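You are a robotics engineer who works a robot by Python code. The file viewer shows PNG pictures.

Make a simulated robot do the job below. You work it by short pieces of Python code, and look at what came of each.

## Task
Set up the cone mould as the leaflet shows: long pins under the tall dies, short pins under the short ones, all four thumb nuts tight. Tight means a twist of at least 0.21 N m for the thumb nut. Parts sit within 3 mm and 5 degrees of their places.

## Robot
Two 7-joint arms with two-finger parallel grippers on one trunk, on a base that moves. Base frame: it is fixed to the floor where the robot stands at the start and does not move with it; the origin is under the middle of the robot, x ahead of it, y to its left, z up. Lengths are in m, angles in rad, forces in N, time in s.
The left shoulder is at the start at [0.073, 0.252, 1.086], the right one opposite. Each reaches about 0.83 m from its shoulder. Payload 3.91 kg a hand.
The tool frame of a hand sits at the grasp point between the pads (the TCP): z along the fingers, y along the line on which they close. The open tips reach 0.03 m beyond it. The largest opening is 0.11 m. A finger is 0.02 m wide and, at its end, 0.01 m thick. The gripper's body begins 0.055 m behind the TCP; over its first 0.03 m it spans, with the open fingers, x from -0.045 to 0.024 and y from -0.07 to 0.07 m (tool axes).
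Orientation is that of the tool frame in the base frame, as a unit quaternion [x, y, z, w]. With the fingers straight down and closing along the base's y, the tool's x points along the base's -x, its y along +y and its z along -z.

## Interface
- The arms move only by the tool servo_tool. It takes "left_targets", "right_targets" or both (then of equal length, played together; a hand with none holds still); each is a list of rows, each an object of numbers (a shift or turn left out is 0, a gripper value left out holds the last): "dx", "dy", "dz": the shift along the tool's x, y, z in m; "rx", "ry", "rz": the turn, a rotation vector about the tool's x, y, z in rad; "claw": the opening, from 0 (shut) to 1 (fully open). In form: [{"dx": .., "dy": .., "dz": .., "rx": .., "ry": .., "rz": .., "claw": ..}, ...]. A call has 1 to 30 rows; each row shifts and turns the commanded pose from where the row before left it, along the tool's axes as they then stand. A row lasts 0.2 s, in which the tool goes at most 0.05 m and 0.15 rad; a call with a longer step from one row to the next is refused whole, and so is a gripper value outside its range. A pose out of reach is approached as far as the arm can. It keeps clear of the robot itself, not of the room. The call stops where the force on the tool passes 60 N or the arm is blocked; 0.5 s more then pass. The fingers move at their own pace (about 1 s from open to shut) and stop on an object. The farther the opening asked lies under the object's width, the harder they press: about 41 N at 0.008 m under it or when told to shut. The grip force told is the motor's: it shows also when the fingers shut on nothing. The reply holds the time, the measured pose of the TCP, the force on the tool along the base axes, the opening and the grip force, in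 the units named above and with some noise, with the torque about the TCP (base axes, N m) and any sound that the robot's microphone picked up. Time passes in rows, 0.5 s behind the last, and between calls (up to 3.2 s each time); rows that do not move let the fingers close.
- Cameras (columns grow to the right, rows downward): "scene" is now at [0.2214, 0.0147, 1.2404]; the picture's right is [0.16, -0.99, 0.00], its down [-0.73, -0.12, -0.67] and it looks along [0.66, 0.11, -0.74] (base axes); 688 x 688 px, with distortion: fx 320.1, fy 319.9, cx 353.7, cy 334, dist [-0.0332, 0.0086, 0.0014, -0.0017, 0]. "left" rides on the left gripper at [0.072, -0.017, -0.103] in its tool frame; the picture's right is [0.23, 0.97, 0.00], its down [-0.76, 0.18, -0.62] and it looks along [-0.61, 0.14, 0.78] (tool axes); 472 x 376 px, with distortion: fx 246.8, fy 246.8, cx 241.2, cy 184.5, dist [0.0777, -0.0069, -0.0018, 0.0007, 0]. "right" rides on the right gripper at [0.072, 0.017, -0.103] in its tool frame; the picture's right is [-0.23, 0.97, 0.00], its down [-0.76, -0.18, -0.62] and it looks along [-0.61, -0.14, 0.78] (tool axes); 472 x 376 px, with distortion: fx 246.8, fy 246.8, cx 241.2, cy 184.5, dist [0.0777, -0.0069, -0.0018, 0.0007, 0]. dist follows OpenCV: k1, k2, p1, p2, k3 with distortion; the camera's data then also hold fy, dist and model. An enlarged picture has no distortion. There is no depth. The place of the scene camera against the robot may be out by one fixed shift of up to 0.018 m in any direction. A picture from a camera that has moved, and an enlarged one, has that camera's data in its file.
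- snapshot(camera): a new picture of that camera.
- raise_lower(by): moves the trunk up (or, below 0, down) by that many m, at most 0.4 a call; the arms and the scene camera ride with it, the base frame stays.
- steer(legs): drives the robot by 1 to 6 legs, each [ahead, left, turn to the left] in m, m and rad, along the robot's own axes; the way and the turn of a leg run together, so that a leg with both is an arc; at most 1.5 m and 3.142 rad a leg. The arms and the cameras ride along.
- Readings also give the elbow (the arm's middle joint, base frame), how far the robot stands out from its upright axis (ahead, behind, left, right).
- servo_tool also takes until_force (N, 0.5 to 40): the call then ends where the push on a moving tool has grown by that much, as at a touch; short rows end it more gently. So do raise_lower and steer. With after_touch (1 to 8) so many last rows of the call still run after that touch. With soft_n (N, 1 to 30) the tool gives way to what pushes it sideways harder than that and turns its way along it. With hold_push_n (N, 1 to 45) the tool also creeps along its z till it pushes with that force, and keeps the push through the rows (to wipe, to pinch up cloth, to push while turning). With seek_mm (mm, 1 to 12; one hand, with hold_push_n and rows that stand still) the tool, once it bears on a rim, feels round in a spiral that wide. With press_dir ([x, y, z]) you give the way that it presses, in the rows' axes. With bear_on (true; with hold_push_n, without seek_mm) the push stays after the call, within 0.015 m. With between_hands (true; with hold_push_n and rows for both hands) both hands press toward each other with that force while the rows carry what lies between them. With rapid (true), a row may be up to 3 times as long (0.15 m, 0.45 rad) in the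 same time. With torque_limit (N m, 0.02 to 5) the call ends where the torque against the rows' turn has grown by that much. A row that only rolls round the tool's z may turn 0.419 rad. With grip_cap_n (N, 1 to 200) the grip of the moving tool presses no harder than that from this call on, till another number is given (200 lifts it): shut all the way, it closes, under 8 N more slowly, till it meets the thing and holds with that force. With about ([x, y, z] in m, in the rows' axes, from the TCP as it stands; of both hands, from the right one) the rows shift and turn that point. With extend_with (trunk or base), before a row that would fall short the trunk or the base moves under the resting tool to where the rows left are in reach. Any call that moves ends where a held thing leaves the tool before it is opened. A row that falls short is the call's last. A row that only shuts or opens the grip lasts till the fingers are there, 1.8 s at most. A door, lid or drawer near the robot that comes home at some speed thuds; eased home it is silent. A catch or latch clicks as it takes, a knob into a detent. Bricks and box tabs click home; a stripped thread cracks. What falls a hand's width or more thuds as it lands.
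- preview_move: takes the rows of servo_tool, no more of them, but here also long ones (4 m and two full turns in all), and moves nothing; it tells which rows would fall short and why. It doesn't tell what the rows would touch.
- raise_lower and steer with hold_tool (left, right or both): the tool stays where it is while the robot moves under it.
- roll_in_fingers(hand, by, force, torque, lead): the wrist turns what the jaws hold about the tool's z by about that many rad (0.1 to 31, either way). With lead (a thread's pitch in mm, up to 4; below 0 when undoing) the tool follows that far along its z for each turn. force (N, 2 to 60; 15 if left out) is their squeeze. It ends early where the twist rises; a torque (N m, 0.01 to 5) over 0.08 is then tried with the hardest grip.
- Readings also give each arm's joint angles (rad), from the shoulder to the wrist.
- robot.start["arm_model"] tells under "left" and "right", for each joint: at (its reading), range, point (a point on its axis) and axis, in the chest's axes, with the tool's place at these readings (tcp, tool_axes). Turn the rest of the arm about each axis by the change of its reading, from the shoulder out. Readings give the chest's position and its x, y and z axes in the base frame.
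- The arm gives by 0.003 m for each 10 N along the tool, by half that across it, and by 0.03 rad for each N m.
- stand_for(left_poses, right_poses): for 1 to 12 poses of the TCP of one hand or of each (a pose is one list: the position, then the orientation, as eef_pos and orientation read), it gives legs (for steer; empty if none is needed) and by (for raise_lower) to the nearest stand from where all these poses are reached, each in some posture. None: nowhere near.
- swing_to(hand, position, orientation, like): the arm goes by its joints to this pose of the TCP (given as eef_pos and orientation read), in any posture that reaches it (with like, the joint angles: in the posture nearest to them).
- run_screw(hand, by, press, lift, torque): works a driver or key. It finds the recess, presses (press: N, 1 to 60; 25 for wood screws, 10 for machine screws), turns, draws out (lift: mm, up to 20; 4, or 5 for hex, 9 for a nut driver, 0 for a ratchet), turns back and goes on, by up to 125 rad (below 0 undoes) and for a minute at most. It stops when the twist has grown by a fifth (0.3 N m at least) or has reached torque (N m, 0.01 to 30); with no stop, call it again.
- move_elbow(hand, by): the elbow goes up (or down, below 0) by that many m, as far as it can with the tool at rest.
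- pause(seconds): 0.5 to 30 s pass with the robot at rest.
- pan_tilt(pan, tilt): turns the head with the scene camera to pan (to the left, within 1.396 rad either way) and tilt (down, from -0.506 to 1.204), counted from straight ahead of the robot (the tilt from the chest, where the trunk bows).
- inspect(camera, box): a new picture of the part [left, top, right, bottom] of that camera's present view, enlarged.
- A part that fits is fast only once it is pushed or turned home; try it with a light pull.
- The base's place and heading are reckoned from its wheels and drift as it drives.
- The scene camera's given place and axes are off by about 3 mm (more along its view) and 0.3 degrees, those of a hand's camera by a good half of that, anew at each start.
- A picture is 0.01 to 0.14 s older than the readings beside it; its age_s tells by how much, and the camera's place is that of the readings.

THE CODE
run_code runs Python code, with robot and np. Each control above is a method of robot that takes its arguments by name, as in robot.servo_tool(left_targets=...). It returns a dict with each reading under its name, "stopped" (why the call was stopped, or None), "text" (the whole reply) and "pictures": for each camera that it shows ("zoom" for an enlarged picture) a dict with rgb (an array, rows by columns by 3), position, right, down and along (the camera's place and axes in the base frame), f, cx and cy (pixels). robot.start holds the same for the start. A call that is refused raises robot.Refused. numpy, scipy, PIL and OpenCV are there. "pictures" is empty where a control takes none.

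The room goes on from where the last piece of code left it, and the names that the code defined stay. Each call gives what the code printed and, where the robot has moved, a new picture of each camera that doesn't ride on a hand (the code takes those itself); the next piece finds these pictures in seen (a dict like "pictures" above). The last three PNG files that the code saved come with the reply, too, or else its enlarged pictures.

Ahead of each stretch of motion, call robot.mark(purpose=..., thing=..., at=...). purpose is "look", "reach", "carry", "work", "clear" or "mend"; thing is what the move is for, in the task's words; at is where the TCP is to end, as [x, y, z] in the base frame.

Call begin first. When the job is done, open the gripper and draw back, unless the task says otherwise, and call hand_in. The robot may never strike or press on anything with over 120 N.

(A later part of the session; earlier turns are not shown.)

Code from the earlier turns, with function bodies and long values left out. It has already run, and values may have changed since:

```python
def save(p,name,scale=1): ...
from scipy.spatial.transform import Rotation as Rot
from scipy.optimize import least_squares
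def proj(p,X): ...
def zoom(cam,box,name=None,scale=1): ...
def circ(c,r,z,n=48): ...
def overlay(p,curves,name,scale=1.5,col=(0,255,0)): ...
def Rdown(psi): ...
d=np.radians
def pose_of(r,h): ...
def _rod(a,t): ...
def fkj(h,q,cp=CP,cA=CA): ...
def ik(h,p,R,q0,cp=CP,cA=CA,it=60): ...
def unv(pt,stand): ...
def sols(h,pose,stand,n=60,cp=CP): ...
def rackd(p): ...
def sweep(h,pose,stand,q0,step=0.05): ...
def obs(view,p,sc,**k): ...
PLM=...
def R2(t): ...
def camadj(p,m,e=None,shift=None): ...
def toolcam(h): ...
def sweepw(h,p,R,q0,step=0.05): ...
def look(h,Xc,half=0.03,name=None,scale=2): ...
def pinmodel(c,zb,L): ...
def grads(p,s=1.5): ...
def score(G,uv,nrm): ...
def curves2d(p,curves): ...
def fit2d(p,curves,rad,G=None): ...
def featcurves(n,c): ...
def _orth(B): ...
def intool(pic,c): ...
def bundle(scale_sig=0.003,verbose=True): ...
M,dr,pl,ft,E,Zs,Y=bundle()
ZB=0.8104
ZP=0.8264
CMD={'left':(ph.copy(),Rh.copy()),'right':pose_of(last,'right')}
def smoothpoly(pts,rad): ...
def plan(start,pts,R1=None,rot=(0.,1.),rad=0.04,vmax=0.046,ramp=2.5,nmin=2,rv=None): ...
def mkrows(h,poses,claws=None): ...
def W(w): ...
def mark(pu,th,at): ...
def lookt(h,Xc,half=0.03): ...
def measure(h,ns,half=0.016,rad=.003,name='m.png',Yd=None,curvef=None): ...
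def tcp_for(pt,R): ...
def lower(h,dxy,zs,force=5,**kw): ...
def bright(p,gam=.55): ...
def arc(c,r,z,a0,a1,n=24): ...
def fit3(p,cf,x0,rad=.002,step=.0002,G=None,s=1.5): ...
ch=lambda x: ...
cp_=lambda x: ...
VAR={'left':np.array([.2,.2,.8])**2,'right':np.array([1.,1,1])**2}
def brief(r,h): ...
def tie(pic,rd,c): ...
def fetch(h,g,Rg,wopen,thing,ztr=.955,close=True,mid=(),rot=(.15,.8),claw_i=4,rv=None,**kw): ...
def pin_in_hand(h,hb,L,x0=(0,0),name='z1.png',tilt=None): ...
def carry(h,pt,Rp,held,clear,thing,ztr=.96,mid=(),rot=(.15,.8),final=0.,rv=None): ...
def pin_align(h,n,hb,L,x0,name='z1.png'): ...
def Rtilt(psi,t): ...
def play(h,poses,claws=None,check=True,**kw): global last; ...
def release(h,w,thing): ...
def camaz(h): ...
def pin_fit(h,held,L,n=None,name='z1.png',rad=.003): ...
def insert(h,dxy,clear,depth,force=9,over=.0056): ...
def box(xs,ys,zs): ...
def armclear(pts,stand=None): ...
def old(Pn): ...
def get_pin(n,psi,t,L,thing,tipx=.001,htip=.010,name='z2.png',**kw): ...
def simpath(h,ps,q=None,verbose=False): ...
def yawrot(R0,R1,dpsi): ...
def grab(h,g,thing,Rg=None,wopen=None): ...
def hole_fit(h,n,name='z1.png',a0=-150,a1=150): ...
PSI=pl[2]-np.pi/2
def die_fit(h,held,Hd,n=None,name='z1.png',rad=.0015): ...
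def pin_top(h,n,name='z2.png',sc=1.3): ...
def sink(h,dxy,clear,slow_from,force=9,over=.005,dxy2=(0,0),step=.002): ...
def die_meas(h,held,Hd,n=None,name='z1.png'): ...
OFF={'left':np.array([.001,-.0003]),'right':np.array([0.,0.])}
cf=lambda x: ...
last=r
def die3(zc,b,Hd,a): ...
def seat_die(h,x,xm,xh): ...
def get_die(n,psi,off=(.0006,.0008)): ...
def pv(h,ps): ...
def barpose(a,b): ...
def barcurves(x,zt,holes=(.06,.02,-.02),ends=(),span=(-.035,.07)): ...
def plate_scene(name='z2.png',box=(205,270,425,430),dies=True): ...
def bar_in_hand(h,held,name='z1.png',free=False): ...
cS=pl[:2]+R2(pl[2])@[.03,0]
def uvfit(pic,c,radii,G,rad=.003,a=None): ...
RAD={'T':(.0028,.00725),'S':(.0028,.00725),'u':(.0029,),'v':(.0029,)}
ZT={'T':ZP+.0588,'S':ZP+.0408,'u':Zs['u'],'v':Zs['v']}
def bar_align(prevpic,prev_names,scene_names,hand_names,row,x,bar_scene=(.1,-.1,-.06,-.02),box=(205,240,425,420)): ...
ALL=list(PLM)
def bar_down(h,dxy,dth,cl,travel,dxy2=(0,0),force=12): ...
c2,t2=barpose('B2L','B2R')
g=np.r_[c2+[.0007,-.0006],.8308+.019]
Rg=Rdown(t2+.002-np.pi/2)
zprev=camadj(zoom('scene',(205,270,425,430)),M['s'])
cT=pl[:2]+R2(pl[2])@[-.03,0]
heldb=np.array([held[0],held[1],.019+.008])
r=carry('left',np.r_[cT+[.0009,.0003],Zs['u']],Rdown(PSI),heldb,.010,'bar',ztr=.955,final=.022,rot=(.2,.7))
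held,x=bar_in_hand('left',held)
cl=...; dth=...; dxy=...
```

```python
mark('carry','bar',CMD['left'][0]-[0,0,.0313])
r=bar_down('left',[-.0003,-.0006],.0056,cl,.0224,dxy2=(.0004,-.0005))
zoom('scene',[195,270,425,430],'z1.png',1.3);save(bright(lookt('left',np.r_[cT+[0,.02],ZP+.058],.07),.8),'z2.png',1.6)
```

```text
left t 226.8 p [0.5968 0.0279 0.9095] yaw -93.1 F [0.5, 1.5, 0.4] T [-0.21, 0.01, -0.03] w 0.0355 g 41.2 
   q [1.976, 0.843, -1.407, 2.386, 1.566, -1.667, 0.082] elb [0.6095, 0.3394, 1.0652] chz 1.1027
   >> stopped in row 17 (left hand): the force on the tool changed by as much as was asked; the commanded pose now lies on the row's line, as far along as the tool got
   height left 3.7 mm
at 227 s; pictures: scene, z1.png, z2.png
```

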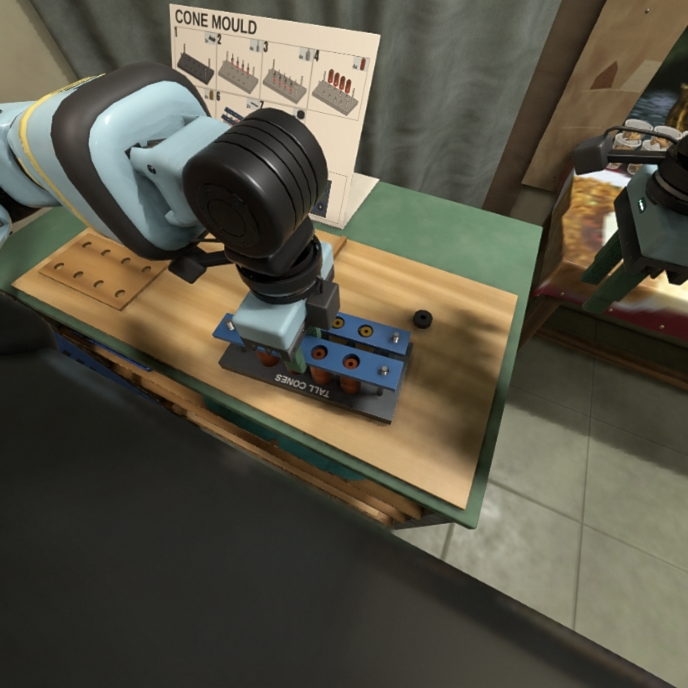

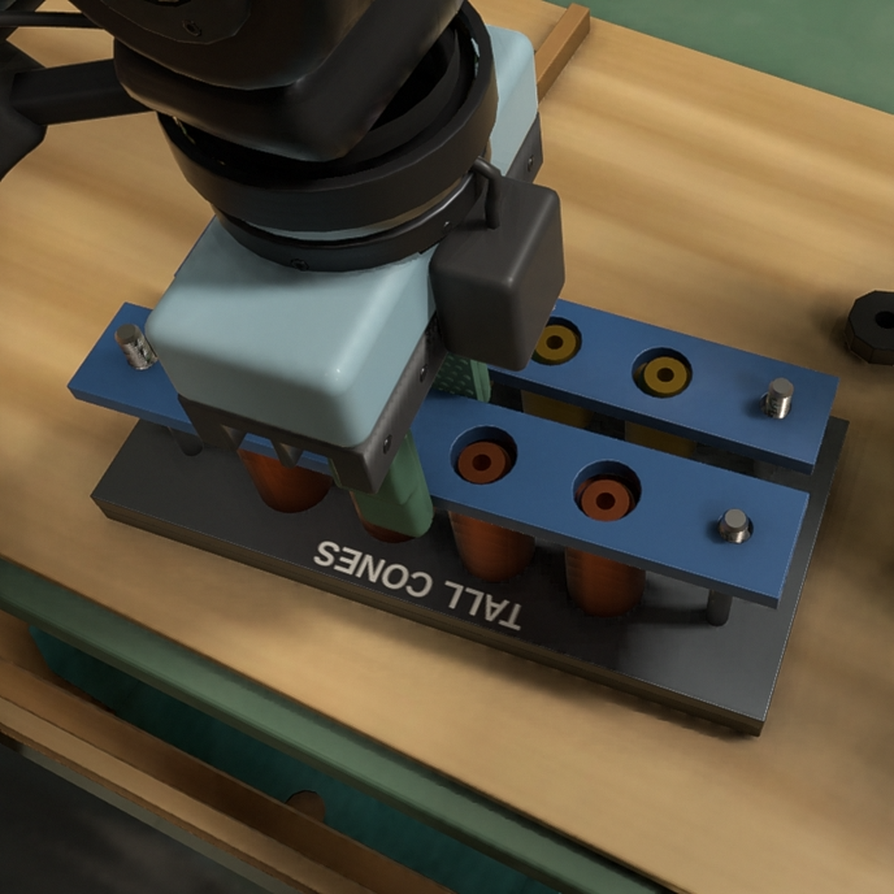

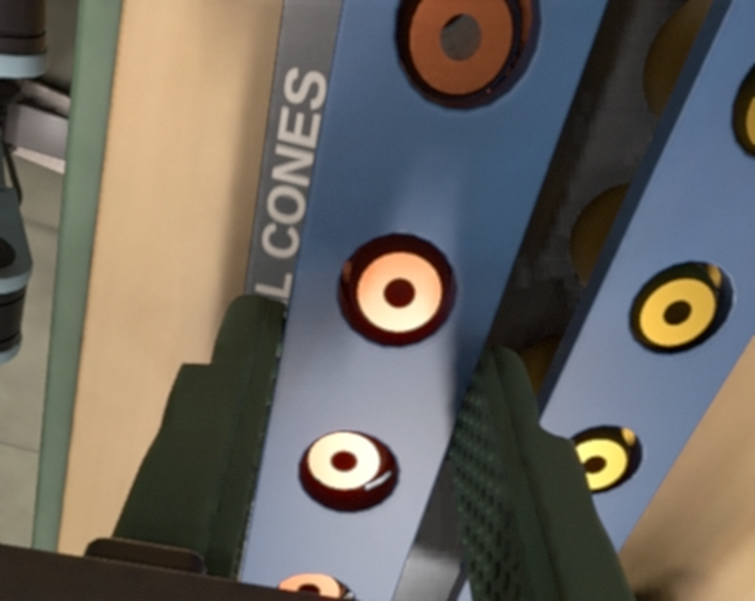

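```python
def bar_state(prevpic,scene_names,hand_names,bp,bar_scene,bar_hand,row='u',box=(195,280,425,430),show=True):
    ob=[];G=grads(prevpic,1.)
    for n in ALL: ob.append((0,prevpic,n if n[0] in'uvS' else n+'old',*uvfit(prevpic,np.r_[Y[n][:2]+[.001,0],ZT[n[0]]],RAD[n[0]],G)))
    zs_=camadj(zoom('scene',box),M['s']);G=grads(zs_,1.)
    for n in scene_names: ob.append((1,zs_,n,*uvfit(zs_,np.r_[Y[n][:2]+[.001,0],ZT[n[0]]],RAD[n[0]],G)))
    for y in bar_scene: ob.append((1,zs_,y,*uvfit(zs_,bp(y),(.0051 if abs(y)>.09 else .0103,),G,rad=.002)))
    for n in hand_names:
        c=np.r_[Y[n][:2]+[.001,0],ZT[n[0]]];zz=lookt('left',c,.025);ob.append((2,zz,n,*uvfit(zz,c,RAD[n[0]],grads(zz))))
    for y in bar_hand:
        zz=lookt('left',bp(y),.025);ob.append((2,zz,y,*uvfit(zz,bp(y),(.0103,),grads(zz),rad=.002)))
    ns=sorted({b[2] for b in ob if isinstance(b[2],str)});b0=bp(0)
    def unp(v):
        Pl=v[:3];B=v[3:8];Ec=v[8:26].reshape(3,6);dz=dict(zip('TSuv',v[26:30]));D=dict(zip(ns,v[30:].reshape(-1,2)))
        pt={n:np.r_[pl[:2]+Pl[:2]+R2(pl[2]+Pl[2])@(np.array(PLM[n[:2]])+D[n]),ZT[n[0]]+dz[n[0]]] for n in ns}
        bf=lambda y:np.r_[b0[:2]+B[:2]+R2(pl[2]+B[2])@[0,y],b0[2]+B[3]+B[4]*y]
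        return Pl,B,Ec,dz,D,pt,bf
    def res(v):
        Pl,B,Ec,dz,D,pt,bf=unp(v);r=[]
        for k,pic,n,uv,sc in ob:
            r+=list((proj(camadj(pic,np.zeros(6),Ec[k]),pt[n] if isinstance(n,str) else bf(n))-uv)/pic['f']/(.0004 if k<2 else .001))
        r+=list(Ec[0]/np.r_[[.0015]*3,[.002]*3])+list((Ec[1]-Ec[0])/np.r_[[.001]*3,[.002]*3])+list(Ec[2]/np.r_[[.001]*3,[.005]*3])
        r+=[dz[k]/.0005 for k in 'TSuv']+list(Pl/[.002,.002,.005])
        for n in ns: r+=list(D[n]/(.002 if n[0] in'TS' else .00005))
        return np.array(r)
    s=least_squares(res,np.zeros(30+2*len(ns)),x_scale=1e-3,loss='soft_l1');Pl,B,Ec,dz,D,pt,bf=unp(s.x)
    print('scores',[(b[2],round(float(b[4]),2)) for b in ob if b[4]<.4],'rms',np.sqrt(np.mean(s.fun**2)).round(2),'max',np.abs(s.fun).max().round(1),'pitch mrad %.1f'%(B[4]*1e3))
    print('dies',{n:(D[n]*1000).round(1).tolist() for n in ns if n[0] in'T'})
    for n in ns:
        if n in('uL','uR','T0','T1','T2','T3'): print(n,'minus hole',((pt[n]-bf(PLM[n][1]))*1000).round(1))
    q=camadj(zs_,np.zeros(6),Ec[1]);overlay(bright(q,.8),[circ(bf(y),.0051 if abs(y)>.09 else .0103,bf(y)[2]) for y in(.1,-.1,-.06,-.02)]+[circ(pt[n],RAD[n[0]][-1],pt[n][2]) for n in scene_names],'z1.png',1.5)
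bp=lambda y:np.r_[cT+[.001,0]+R2(pl[2])@[0,y],ZT['T']+.003-.035*y]
bar_state(zprev,['T2','T3','uL','uR','vR','S3','S2'],['T0','T1','T2','S1','S2'],bp,(-.1,-.06,-.02),(.06,.02,-.02))
zoom('scene',[335,335,405,400],'z2.png',1.2);
```

```text
scores [('vL', 0.38), ('uL', 0.36)] rms 0.37 max 1.3 pitch mrad -36.3
dies {'T0': [-0.3, -1.5], 'T0old': [0.3, -1.6], 'T1': [1.2, -1.4], 'T1old': [1.6, -1.3], 'T2': [-0.3, 0.1], 'T2old': [-0.2, 0.1], 'T3': [-0.2, -0.5], 'T3old': [-0.4, -0.5]}
T0 minus hole [-0.7 -0.9 -0.4]
T1 minus hole [ 0.6 -0.9 -1.8]
T2 minus hole [-1.1  0.7 -3.3]
T3 minus hole [-1.3  0.2 -4.7]
uL minus hole [-0.   0.6 15.2]
uR minus hole [-1.3  0.6  7.9]
at 227 s; pictures: z1.png, z2.png
```

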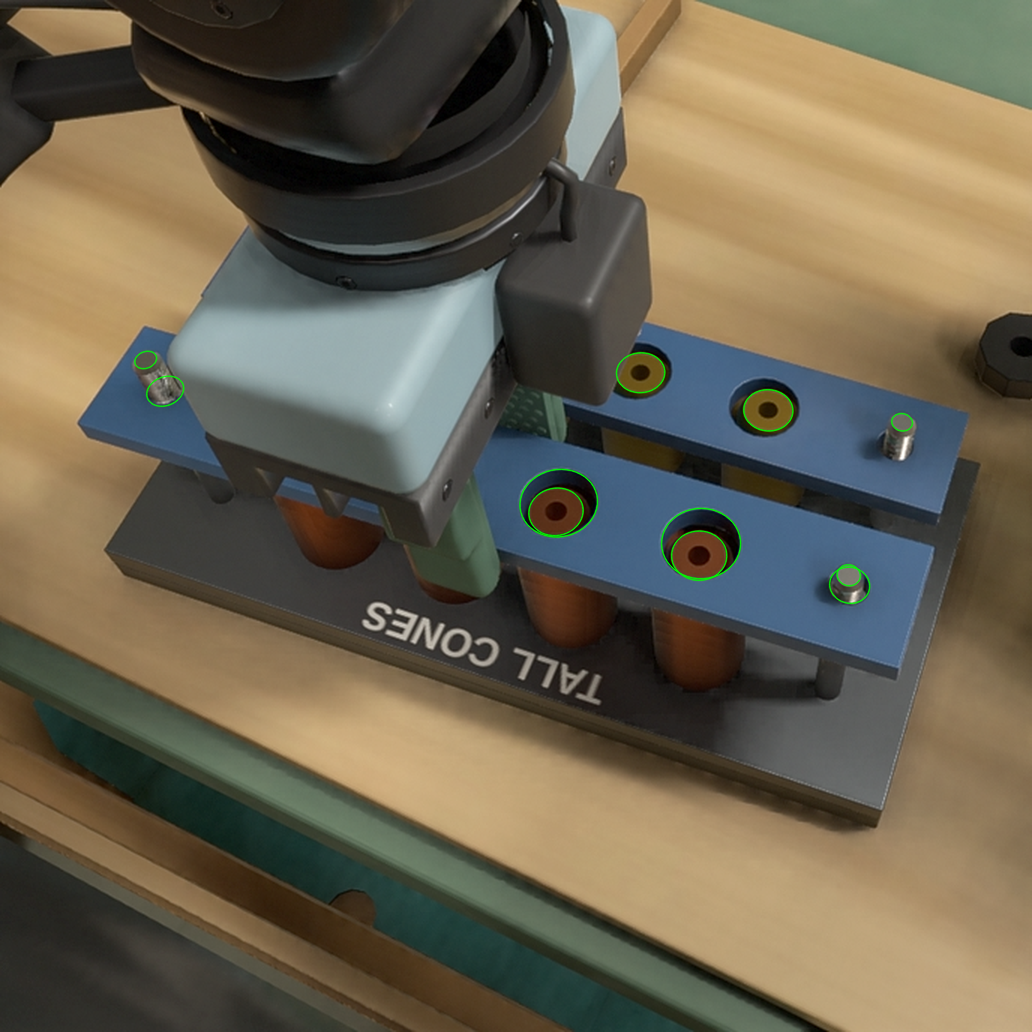

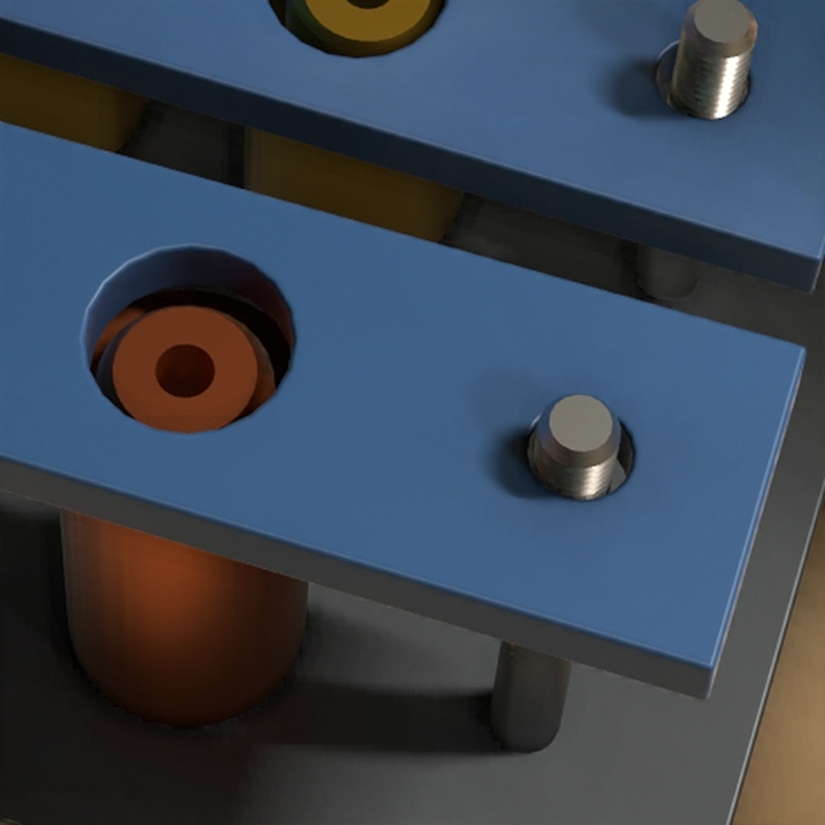

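```python
p0,R0=CMD['left'];R1=Rot.from_rotvec([0,0,-.0055]).as_matrix()@R0;sh=np.array([-.0006,.0005])
ps=[(p0+np.r_[sh*.7,.0005],R1)]+[(p0+np.r_[sh,-dz],R1) for dz in(0,.001,.0025,.004,.0055,.007,.008,.009)]
mark('mend','bar',p0+np.r_[sh,-.004])
r=play('left',ps,until_force=14)
bp=lambda y:np.r_[cT+[.001,0]+R2(pl[2])@[0,y],ZT['T']+.0005-.005*y]
bar_state(zprev,['T2','T3','uR','vR','S3','S2'],['T0','T1','T2','S1','S2'],bp,(-.1,-.06,-.02),(.06,.02,-.02))
```

```text
left t 229.2 p [0.5961 0.0279 0.9063] yaw -93.1 F [0.0, 1.0, 1.3] T [-0.14, 0.04, 0.01] w 0.0355 g 40.6 
   q [1.972, 0.833, -1.415, 2.388, 1.553, -1.681, 0.093] elb [0.6092, 0.3319, 1.0634] chz 1.1027
   >> stopped in row 9 (left hand): the force on the tool changed by as much as was asked; the commanded pose now lies on the row's line, as far along as the tool got
scores [('vL', 0.38)] rms 0.76 max 6.6 pitch mrad 15.2
dies {'T0': [0.8, -1.4], 'T0old': [0.5, -1.3], 'T1': [2.0, -1.0], 'T1old': [1.9, -1.0], 'T2': [0.0, 0.3], 'T2old': [-0.0, 0.2], 'T3': [-0.1, -0.3], 'T3old': [-0.1, -0.4]}
T0 minus hole [-0.2 -1.6 -0.9]
T1 minus hole [ 1.1 -1.3 -0.3]
T2 minus hole [-0.7  0.1  0.3]
T3 minus hole [-0.7 -0.5  0.9]
uL minus hole [-1.1 -0.2 13.1]
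uR minus hole [-0.6 -0.2 16.1]
at 229 s; pictures: scene, z1.png
```

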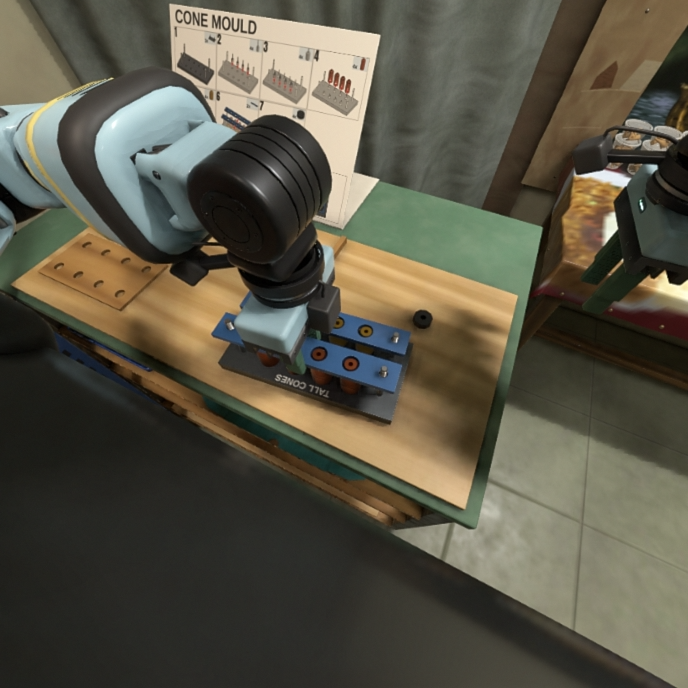

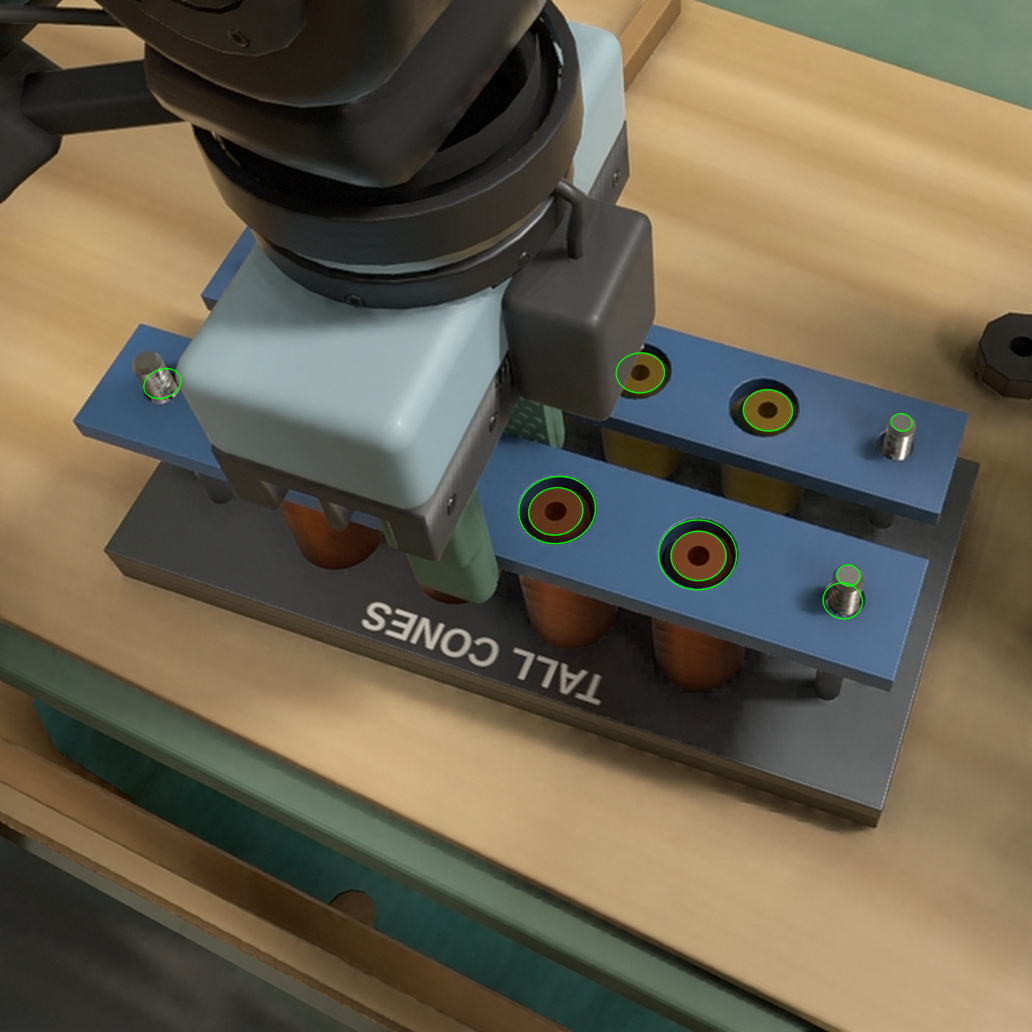

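```python
release('left',.046,'bar')
def nutcurves(x,zt,Rc=.015):
    a=x[2]*100+np.arange(11)*np.pi/5;V=np.c_[x[0]+Rc*np.cos(a),x[1]+Rc*np.sin(a),np.full(11,zt)]
    return [circ(x,.0041,zt,32)]+[np.linspace(V[i],V[i+1],9)[1:-1] for i in range(10)]
def nut_fit(h,c,name='z1.png',rad=.002,sc=1.5,Rc=.015):
    za=lookt(h,c,.028);G=grads(za,1.2)
    x0,_=fit3(za,lambda x:[circ(x,.0041,c[2],32)],c[:2],rad=rad,G=G)
    th=max(np.linspace(0,np.pi/5,36,endpoint=False),key=lambda t:score(G,*curves2d(za,nutcurves([*x0,t/100],c[2],Rc))))
    x,s=fit3(za,lambda x:nutcurves(x,c[2],Rc),[*x0,th/100],rad=.0004,G=G)
    print('nut off',((x[:2]-c[:2])*1000).round(2),'hole only',((x0-c[:2])*1000).round(2),'corner angle %.1f'%np.degrees(x[2]*100),round(s,2))
    overlay(bright(za,.6),nutcurves(x,c[2],Rc),name,sc);return x[:2],x[2]*100,za
def flat_yaw(th,psi):  # yaw nearest psi whose closing axis meets two flats
    k=np.round((psi+np.pi/2-th-np.pi/10)/(np.pi/5));return th+np.pi/10+k*np.pi/5-np.pi/2
def hover(h,n,psi,thing,w=.046,z=.882,ztr=.965,**kw):
    p0=CMD[h][0];gh=np.r_[Y[n][:2]+OFF[h],z];mark('reach',thing,np.r_[gh[:2],ZB+.033])
    return play(h,plan(CMD[h],[np.r_[p0[:2],max(ztr,p0[2]+.001)],np.r_[gh[:2],.945],gh],Rdown(d(psi)),rot=(.2,.85),ramp=3),{4:W(w)})
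r=hover('left','N1',-20,'thumb nut',ztr=.96)
c,th,za=nut_fit('left',Y['N1'])
z=camadj(zoom('scene',(205,275,425,430)),M['s']);cur=[]
for row,zt in((-.03,ZP+.059),(.03,ZP+.041)):
    cc=pl[:2]+R2(pl[2])@[row,0]+[.0006,0];cur.append(np.c_[cc+np.array([[-.018,-.118],[.018,-.118],[.018,.118],[-.018,.118],[-.018,-.118]])@R2(pl[2]).T,np.full(5,zt)])
overlay(bright(z,.8),cur,'z2.png',1.5);zoom('scene',[215,280,275,340],'z3.png',1.3);
```

```text
left t 229.7 p [0.5961 0.0283 0.9063] yaw -93.1 F [-0.5, -0.2, -0.1] T [-0.02, 0.02, 0.01] w 0.0457 g 0.1 
   q [1.97, 0.838, -1.414, 2.393, 1.55, -1.674, 0.089] elb [0.6091, 0.3383, 1.0655] chz 1.1027
   rows 1 meas-cmd mm [0.4 0.1 0. ] mrad [-1.6 -7.   1.6]
left t 233.6 p [0.8012 0.3462 0.881 ] yaw -20.1 F [-0.2, -0.5, -0.5] T [-0.01, 0.02, -0.02] w 0.0457 g 0.1 
   q [1.881, 1.274, -1.358, 1.499, 1.51, -1.571, 0.037] elb [0.5049, 0.4334, 1.0707] chz 1.1034
   rows 18 meas-cmd mm [ 1.1 -1.6 -1. ] mrad [-2.3 -1.6 -2.6]
nut off [-0.11  0.55] hole only [0.15 0.21] corner angle 17.8 0.5
at 234 s; pictures: scene, z1.png, z2.png, z3.png
```

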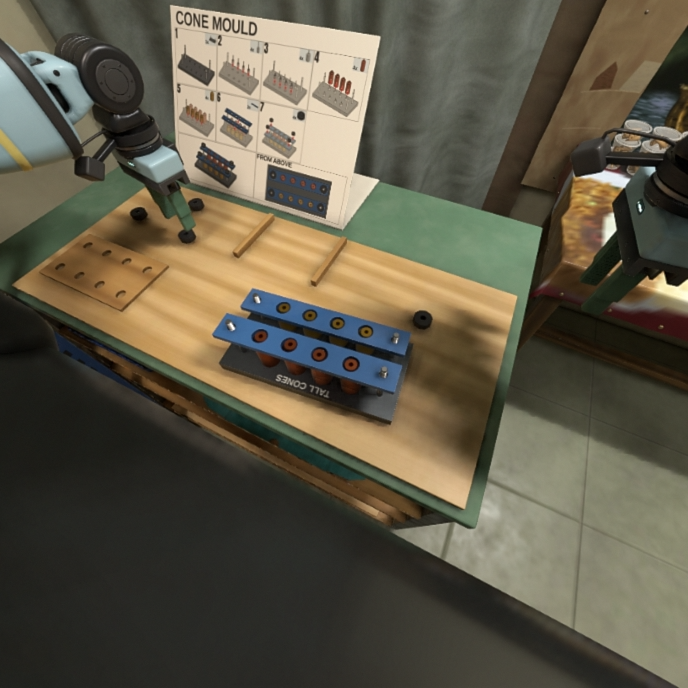

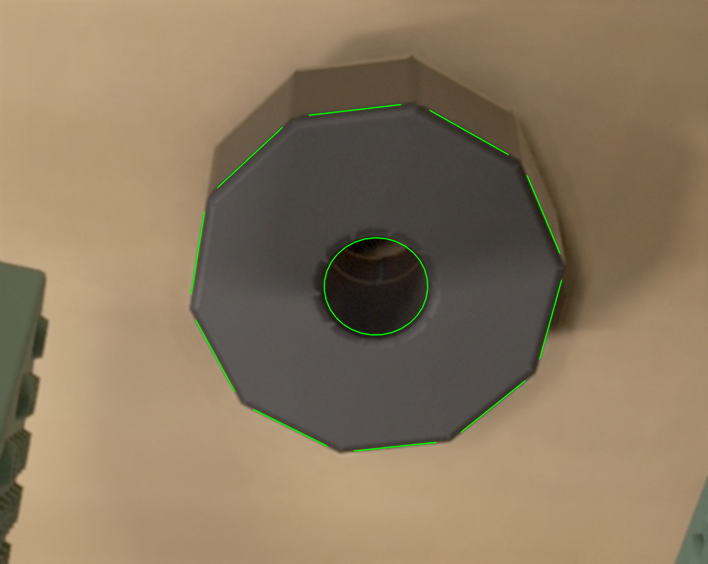

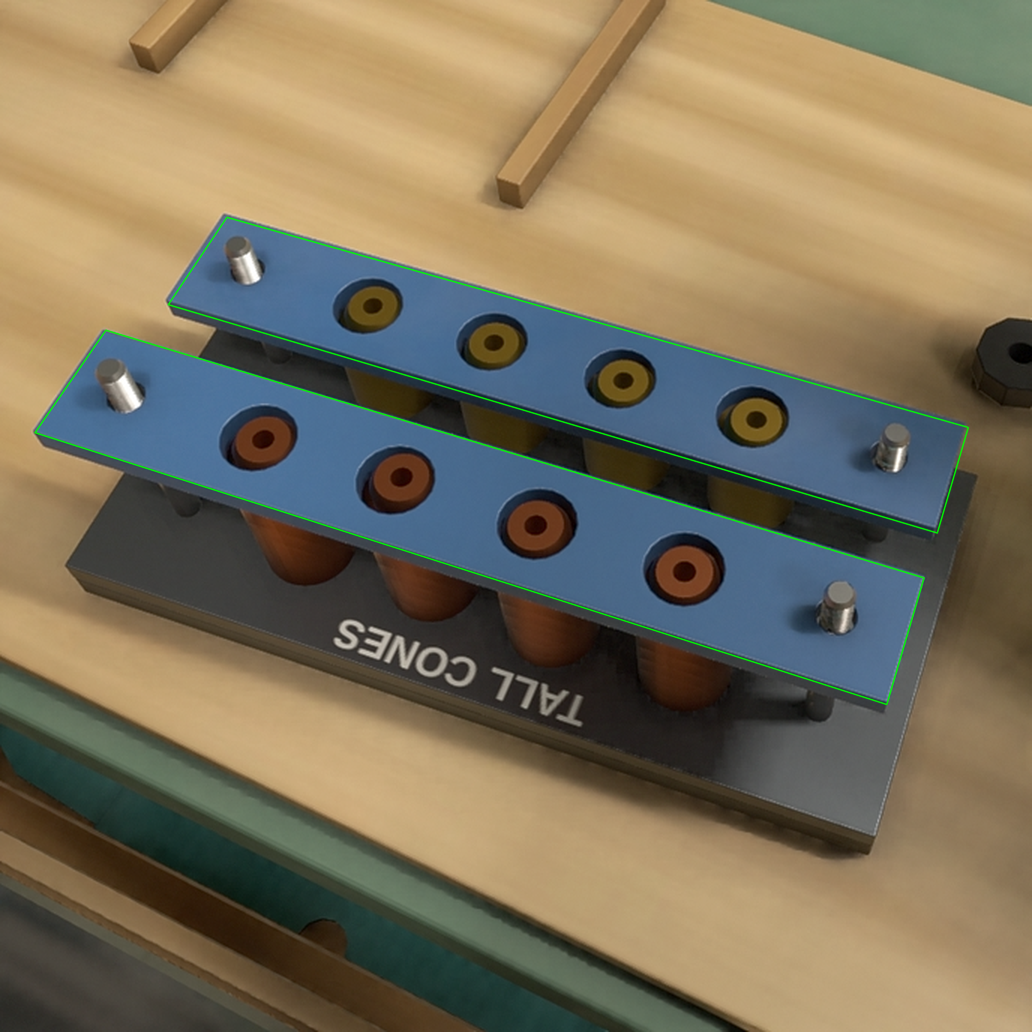

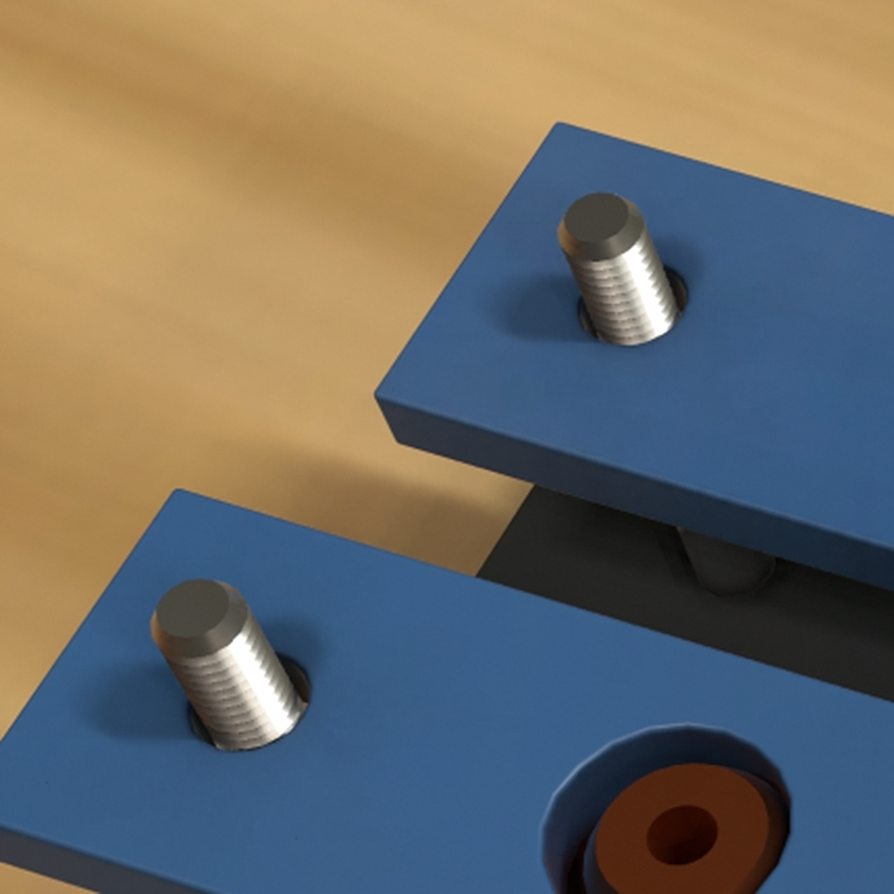

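```python
HN_=.0146
def get_nut(h,c,th,psi):
    Rg=Rdown(flat_yaw(th,d(psi)));g=np.r_[c,ZB+.0335]
    r=grab(h,g,'thumb nut',Rg);assert .025<r[h+'_gripper_width']<.031 and not r['stopped']
    return nut_in_hand(h,np.array([0,0,.0335]),'z2.png')
def nut_in_hand(h,held,name):
    p,R=CMD[h];b=p+R@held;c,th,za=nut_fit(h,b+[0,0,HN_],name,sc=1.2);hn=R.T@(np.r_[c,b[2]]-p);print('nut in tool',(hn*1000).round(2));return hn
def stud_fit(h,n,name='z1.png',rad=.0025):
    a=camaz(h);c=Y[n];zb=lookt(h,c,.02)
    cf=lambda x:[arc(x,.0029,c[2],a-150,a+150,40),arc(x,.0039,c[2]-.0018,a-120,a+120,40)]
    x,s=fit3(zb,cf,c[:2]+OFF[h],rad=rad);print('stud rel. Y',((x-c[:2])*1000).round(2),round(s,2));overlay(bright(zb,.8),cf(x),name,1.2);return x
held=get_nut('left',c,th,-18)
Rn=Rdown(d(0))
hov=np.r_[Y['uR'][:2]+OFF['left'],Zs['u']+.045]-Rn@held;p0=CMD['left'][0]
ps=plan(CMD['left'],[np.r_[p0[:2],.98],hov],Rn,rot=(.15,.8),ramp=3.5,rad=.07)
dn=hov-[0,0,.05];pv('left',ps+[(dn,Rn)]+[(dn,Rdown(d(-a))) for a in range(30,250,30)])
mark('carry','thumb nut',dn);r=play('left',ps)
held=nut_in_hand('left',held,'z2.png');xs=stud_fit('left','uR')
```

```text
left t 235.3 p [0.7998 0.3498 0.8424] yaw -18.4 F [-0.3, 0.2, 0.2] T [0.01, -0.02, 0.02] w 0.0286 g 41.3 
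   q [1.806, 1.269, -1.374, 1.489, 1.492, -1.482, 0.063] elb [0.5055, 0.4364, 1.0641] chz 1.1034
   rows 6 meas-cmd mm [ 1.2  0.9 -1.5] mrad [-2.3 -1.7 -4.1]
nut off [0.15 0.03] hole only [0.1  0.09] corner angle 18.0 0.51
nut in tool [-0.14  0.07 33.5 ]
every row is in reach
left t 239.1 p [ 0.5904 -0.0714  0.9789] yaw -0.0 F [0.3, 0.9, -0.4] T [-0.04, 0.03, -0.01] w 0.0288 g 41.5 
   q [2.189, 0.478, -1.374, 2.175, 1.763, -1.721, 1.888] elb [0.6583, 0.2269, 1.1155] chz 1.0964
   rows 17 meas-cmd mm [-0.4  0.3  0.6] mrad [ 0. -2.  0.]
nut off [0.45 0.18] hole only [ 0.84 -0.59] corner angle 25.9 0.36
nut in tool [-0.58  0.25 33.5 ]
stud rel. Y [1.29 0.12] 0.34
at 239 s; pictures: scene, z2.png, z1.png
```

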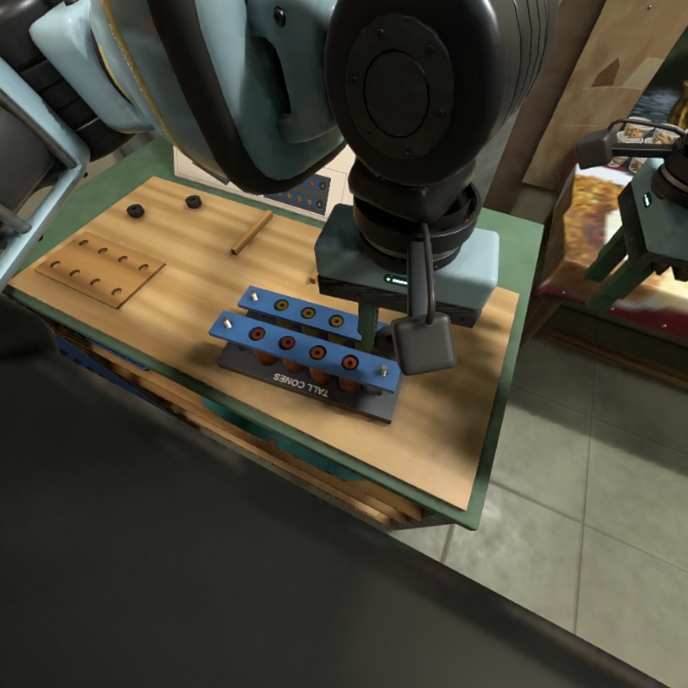

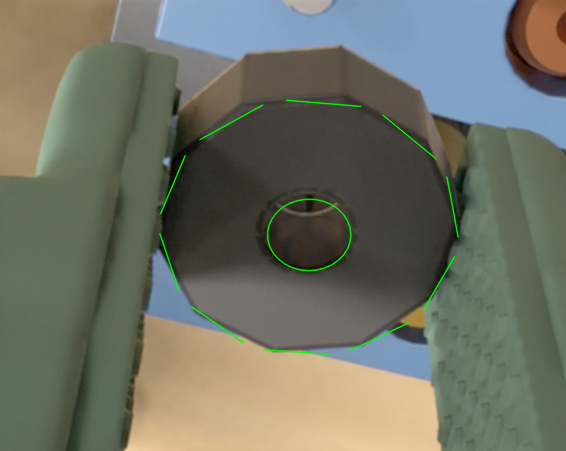

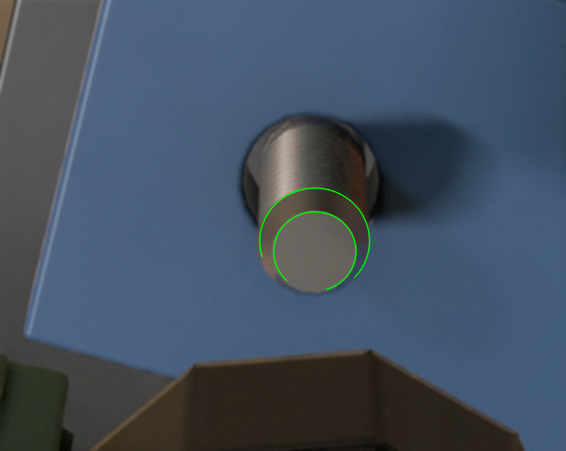

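```python
def nutcurves(x,zt,Rc=.015):
    a=x[2]*100+np.arange(11)*np.pi/5;V=np.c_[x[0]+Rc*np.cos(a),x[1]+Rc*np.sin(a),np.full(11,zt)]
    return [circ(x,.0044,zt,32)]+[np.linspace(V[i],V[i+1],9)[1:-1] for i in range(10)]
def nut_fit(h,c,name='z1.png',rad=.002,sc=1.5,Rc=.0151,ths=None):
    za=lookt(h,c,.028);G=grads(za,1.5)
    ths=np.linspace(0,np.pi/5,12,endpoint=False) if ths is None else ths
    x,s=max((fit3(za,lambda x:nutcurves(x,c[2],Rc),[*c[:2],t/100],rad=rad,step=.0004,G=G) for t in ths),key=lambda a:a[1])
    print('nut off',((x[:2]-c[:2])*1000).round(2),'corner angle %.1f'%np.degrees(x[2]*100),round(s,2))
    overlay(bright(za,.6),nutcurves(x,c[2],Rc),name,sc);return x[:2],x[2]*100,za
def nut_in_hand(h,held,name):
    p,R=CMD[h];b=p+R@held;c,th,za=nut_fit(h,b+[0,0,HN_],name,sc=1.2,ths=[d(camaz(h))],rad=.0012);hn=R.T@(np.r_[c,b[2]]-p);print('nut in tool',(hn*1000).round(2));return hn
held=nut_in_hand('left',np.array([0,0,.0335]),'z2.png')
def nut_on(h,xs,held,n,force=4,deep=.016):
    p,R=CMD[h];b=p+R@held;print('shift',(xs-b[:2])*1000);cl=b[2]-Y[n][2]
    r=sink(h,xs-b[:2],cl,.004,force=force,over=deep,step=.0015)
    return r
r=nut_on('left',xs,held,'uR')
save(bright(lookt('left',np.r_[xs,Zs['u']],.035),.7),'z1.png',1.5);zoom('scene',[345,330,425,410],'z3.png',1);
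```

```text
nut off [0.26 0.  ] corner angle -180.0 0.42
nut in tool [-0.26  0.   33.5 ]
shift [-0.2116  0.6748]
left t 243.3 p [ 0.5891 -0.0711  0.9255] yaw 0.0 F [0.4, -0.8, 0.2] T [0.02, 0.04, -0.01] w 0.0288 g 41.3 
   q [2.093, 0.49, -1.452, 2.21, 1.623, -1.667, 1.89] elb [0.6566, 0.23, 1.0825] chz 1.0964
   >> stopped in row 18 (left hand): the force on the tool changed by as much as was asked; the commanded pose now lies on the row's line, as far along as the tool got
   height left -7.8 mm
at 243 s; pictures: scene, z2.png, z1.png, z3.png
```

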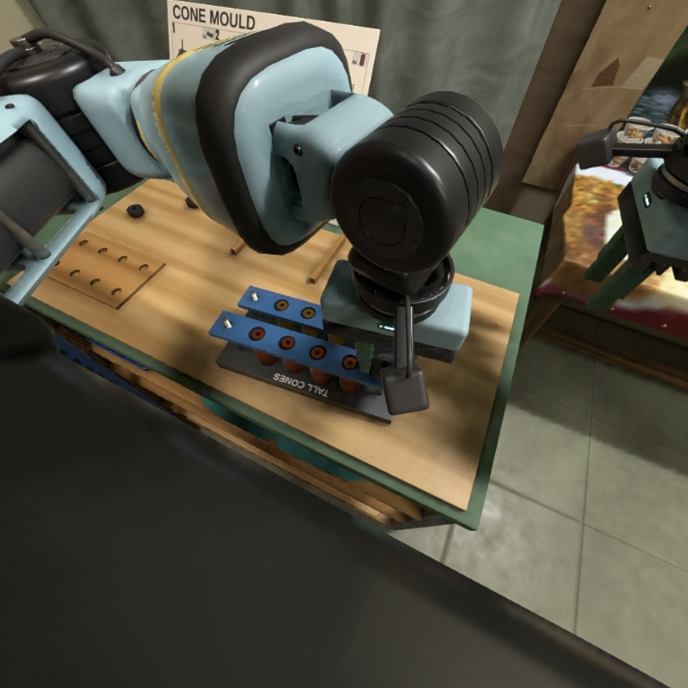

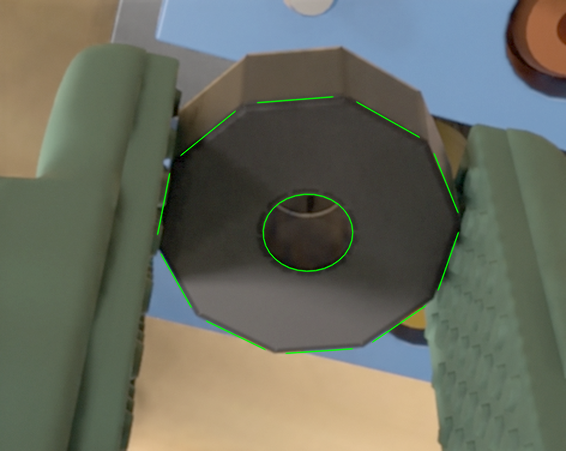

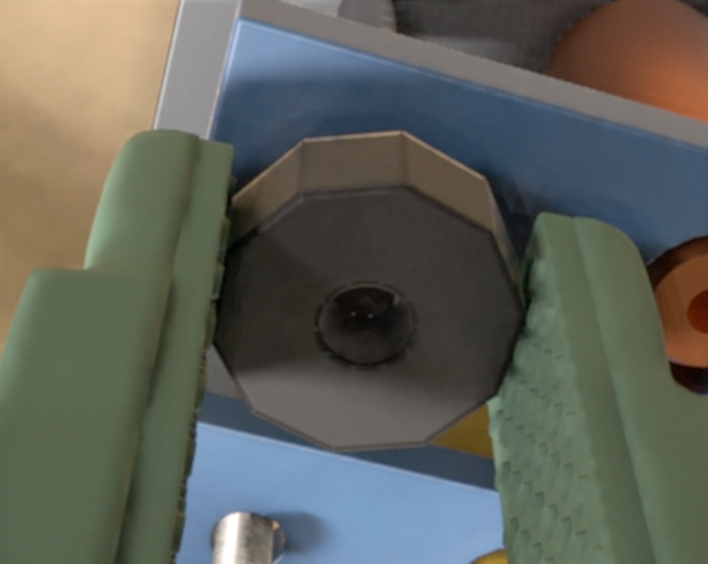

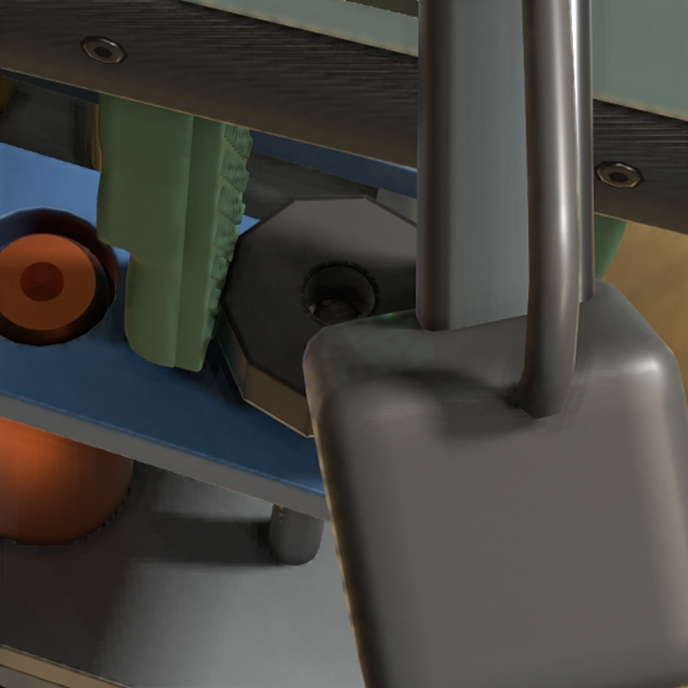

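```python
def twist(h,ang,push=4,tl=0.15,step=.35):
    global last
    n=int(np.ceil(abs(ang)/step));w=np.minimum(1,np.minimum(np.arange(n+1)+.6,n+.6-np.arange(n+1))/1.2);w=w/w.sum()*ang
    rows=[dict(rz=float(a)) for a in w];p0,R0=CMD[h]
    kw=dict(hold_push_n=push) if push else {}
    r=robot.servo_tool(**{h+'_targets':rows},torque_limit=tl,**kw);last=r;brief(r,h)
    pm,Rm=pose_of(r,h);yaw=np.arctan2(-Rm[1,0],-Rm[0,0])
    CMD[h]=(np.r_[p0[:2],pm[2]],Rdown(yaw) if r['stopped'] else R0@Rot.from_rotvec([0,0,ang]).as_matrix());VAR[h][2]=.8**2
    return r
mark('work','thumb nut',CMD['left'][0]-[0,0,.006])
r=twist('left',2.6)
print(r['text'][-400:])
save(bright(lookt('left',np.r_[xs,Zs['u']],.035),.7),'z1.png',1.5);zoom('scene',[345,330,425,410],'z3.png',1);
```

```text
left t 245.8 p [ 0.5891 -0.071   0.925 ] yaw -149.1 F [0.1, -2.5, 5.4] T [0.04, 0.04, 0.03] w 0.0288 g 41.3 
   q [2.016, 0.482, -1.379, 2.208, 1.595, -1.737, -0.714] elb [0.6577, 0.2267, 1.063] chz 1.0964
 [0.5328, -0.513, 1.1069]
left joints allow a turn about the tool's z of: [2.269, -3.665]
trunk travel left (down, up): [-0.35, 0.165]
robot x, y, heading: [0.2177, -0.0841, -0.168]
stands out: [0.608, 0.306, 0.444, 0.441]
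chest position: [0.2722, -0.094, 1.0964]
chest axes: [[0.8471, -0.1446, -0.5114], [0.1685, 0.9857, 0.0003], [0.504, -0.0864, 0.8594]]
head pan, tilt: [0.45, 1.0]
stops so far: 1
at 246 s; pictures: scene, z1.png, z3.png
```

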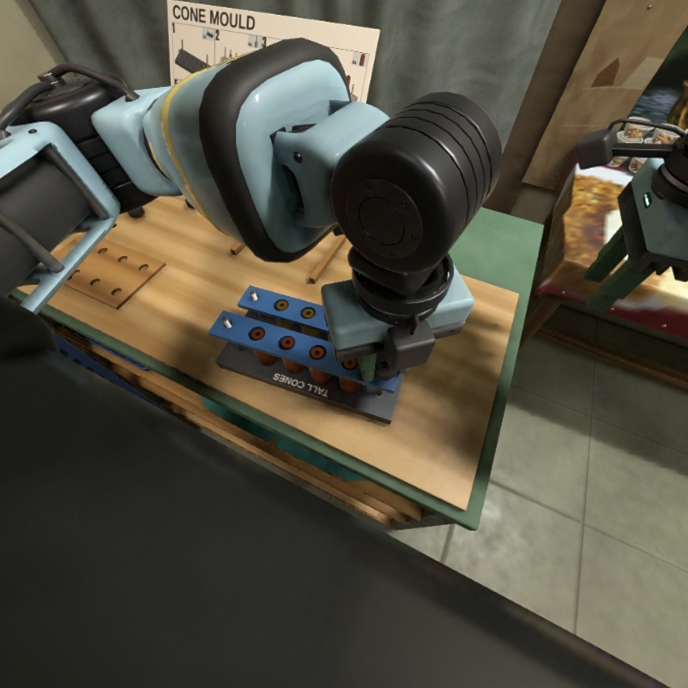

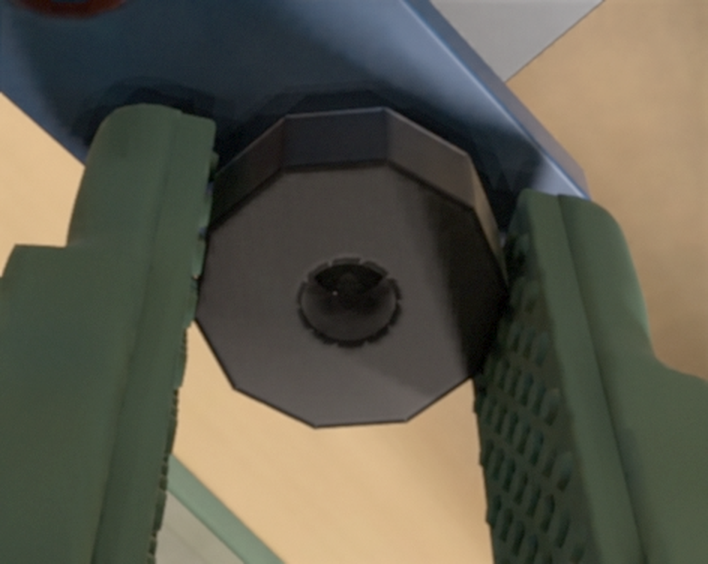

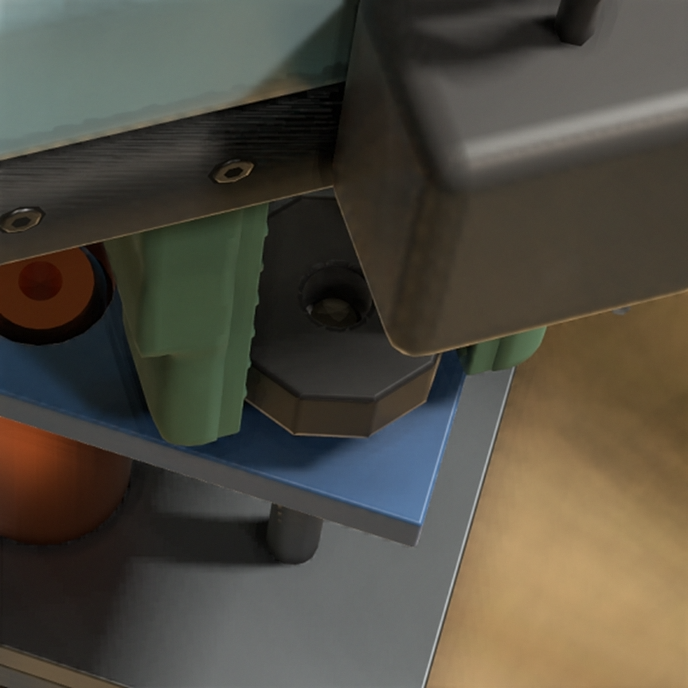

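```python
def roll(h,by,torque=.05,force=15,lead=1.25):
    global last
    r=robot.roll_in_fingers(hand=h,by=by,force=force,torque=torque,lead=lead);last=r;brief(r,h)
    pm,Rm=pose_of(r,h);yaw=np.arctan2(-Rm[1,0],-Rm[0,0]);CMD[h]=(np.r_[CMD[h][0][:2],pm[2]],Rdown(yaw));VAR[h][2]=.8**2
    return r
zA=camadj(zoom('scene',[335,330,425,410]),M['s'])
r=roll('left',12.6)
save(bright(lookt('left',np.r_[xs,Zs['u']],.035),.7),'z1.png',1.5);zB=camadj(zoom('scene',[335,330,425,410],'z3.png',1),M['s'])
```

```text
left t 296.6 p [ 0.5907 -0.0723  0.9234] yaw -151.4 F [-0.1, 0.3, 0.4] T [0.0, -0.02, -0.02] w 0.0455 g 0.1 
   q [1.777, 0.415, -1.148, 2.208, 1.485, -1.972, -0.761] elb [0.6504, 0.2077, 0.9959] chz 1.0969
   >> fingers rolled: 12.601
   >> strokes: 6
at 297 s; pictures: scene, z1.png, z3.png
```

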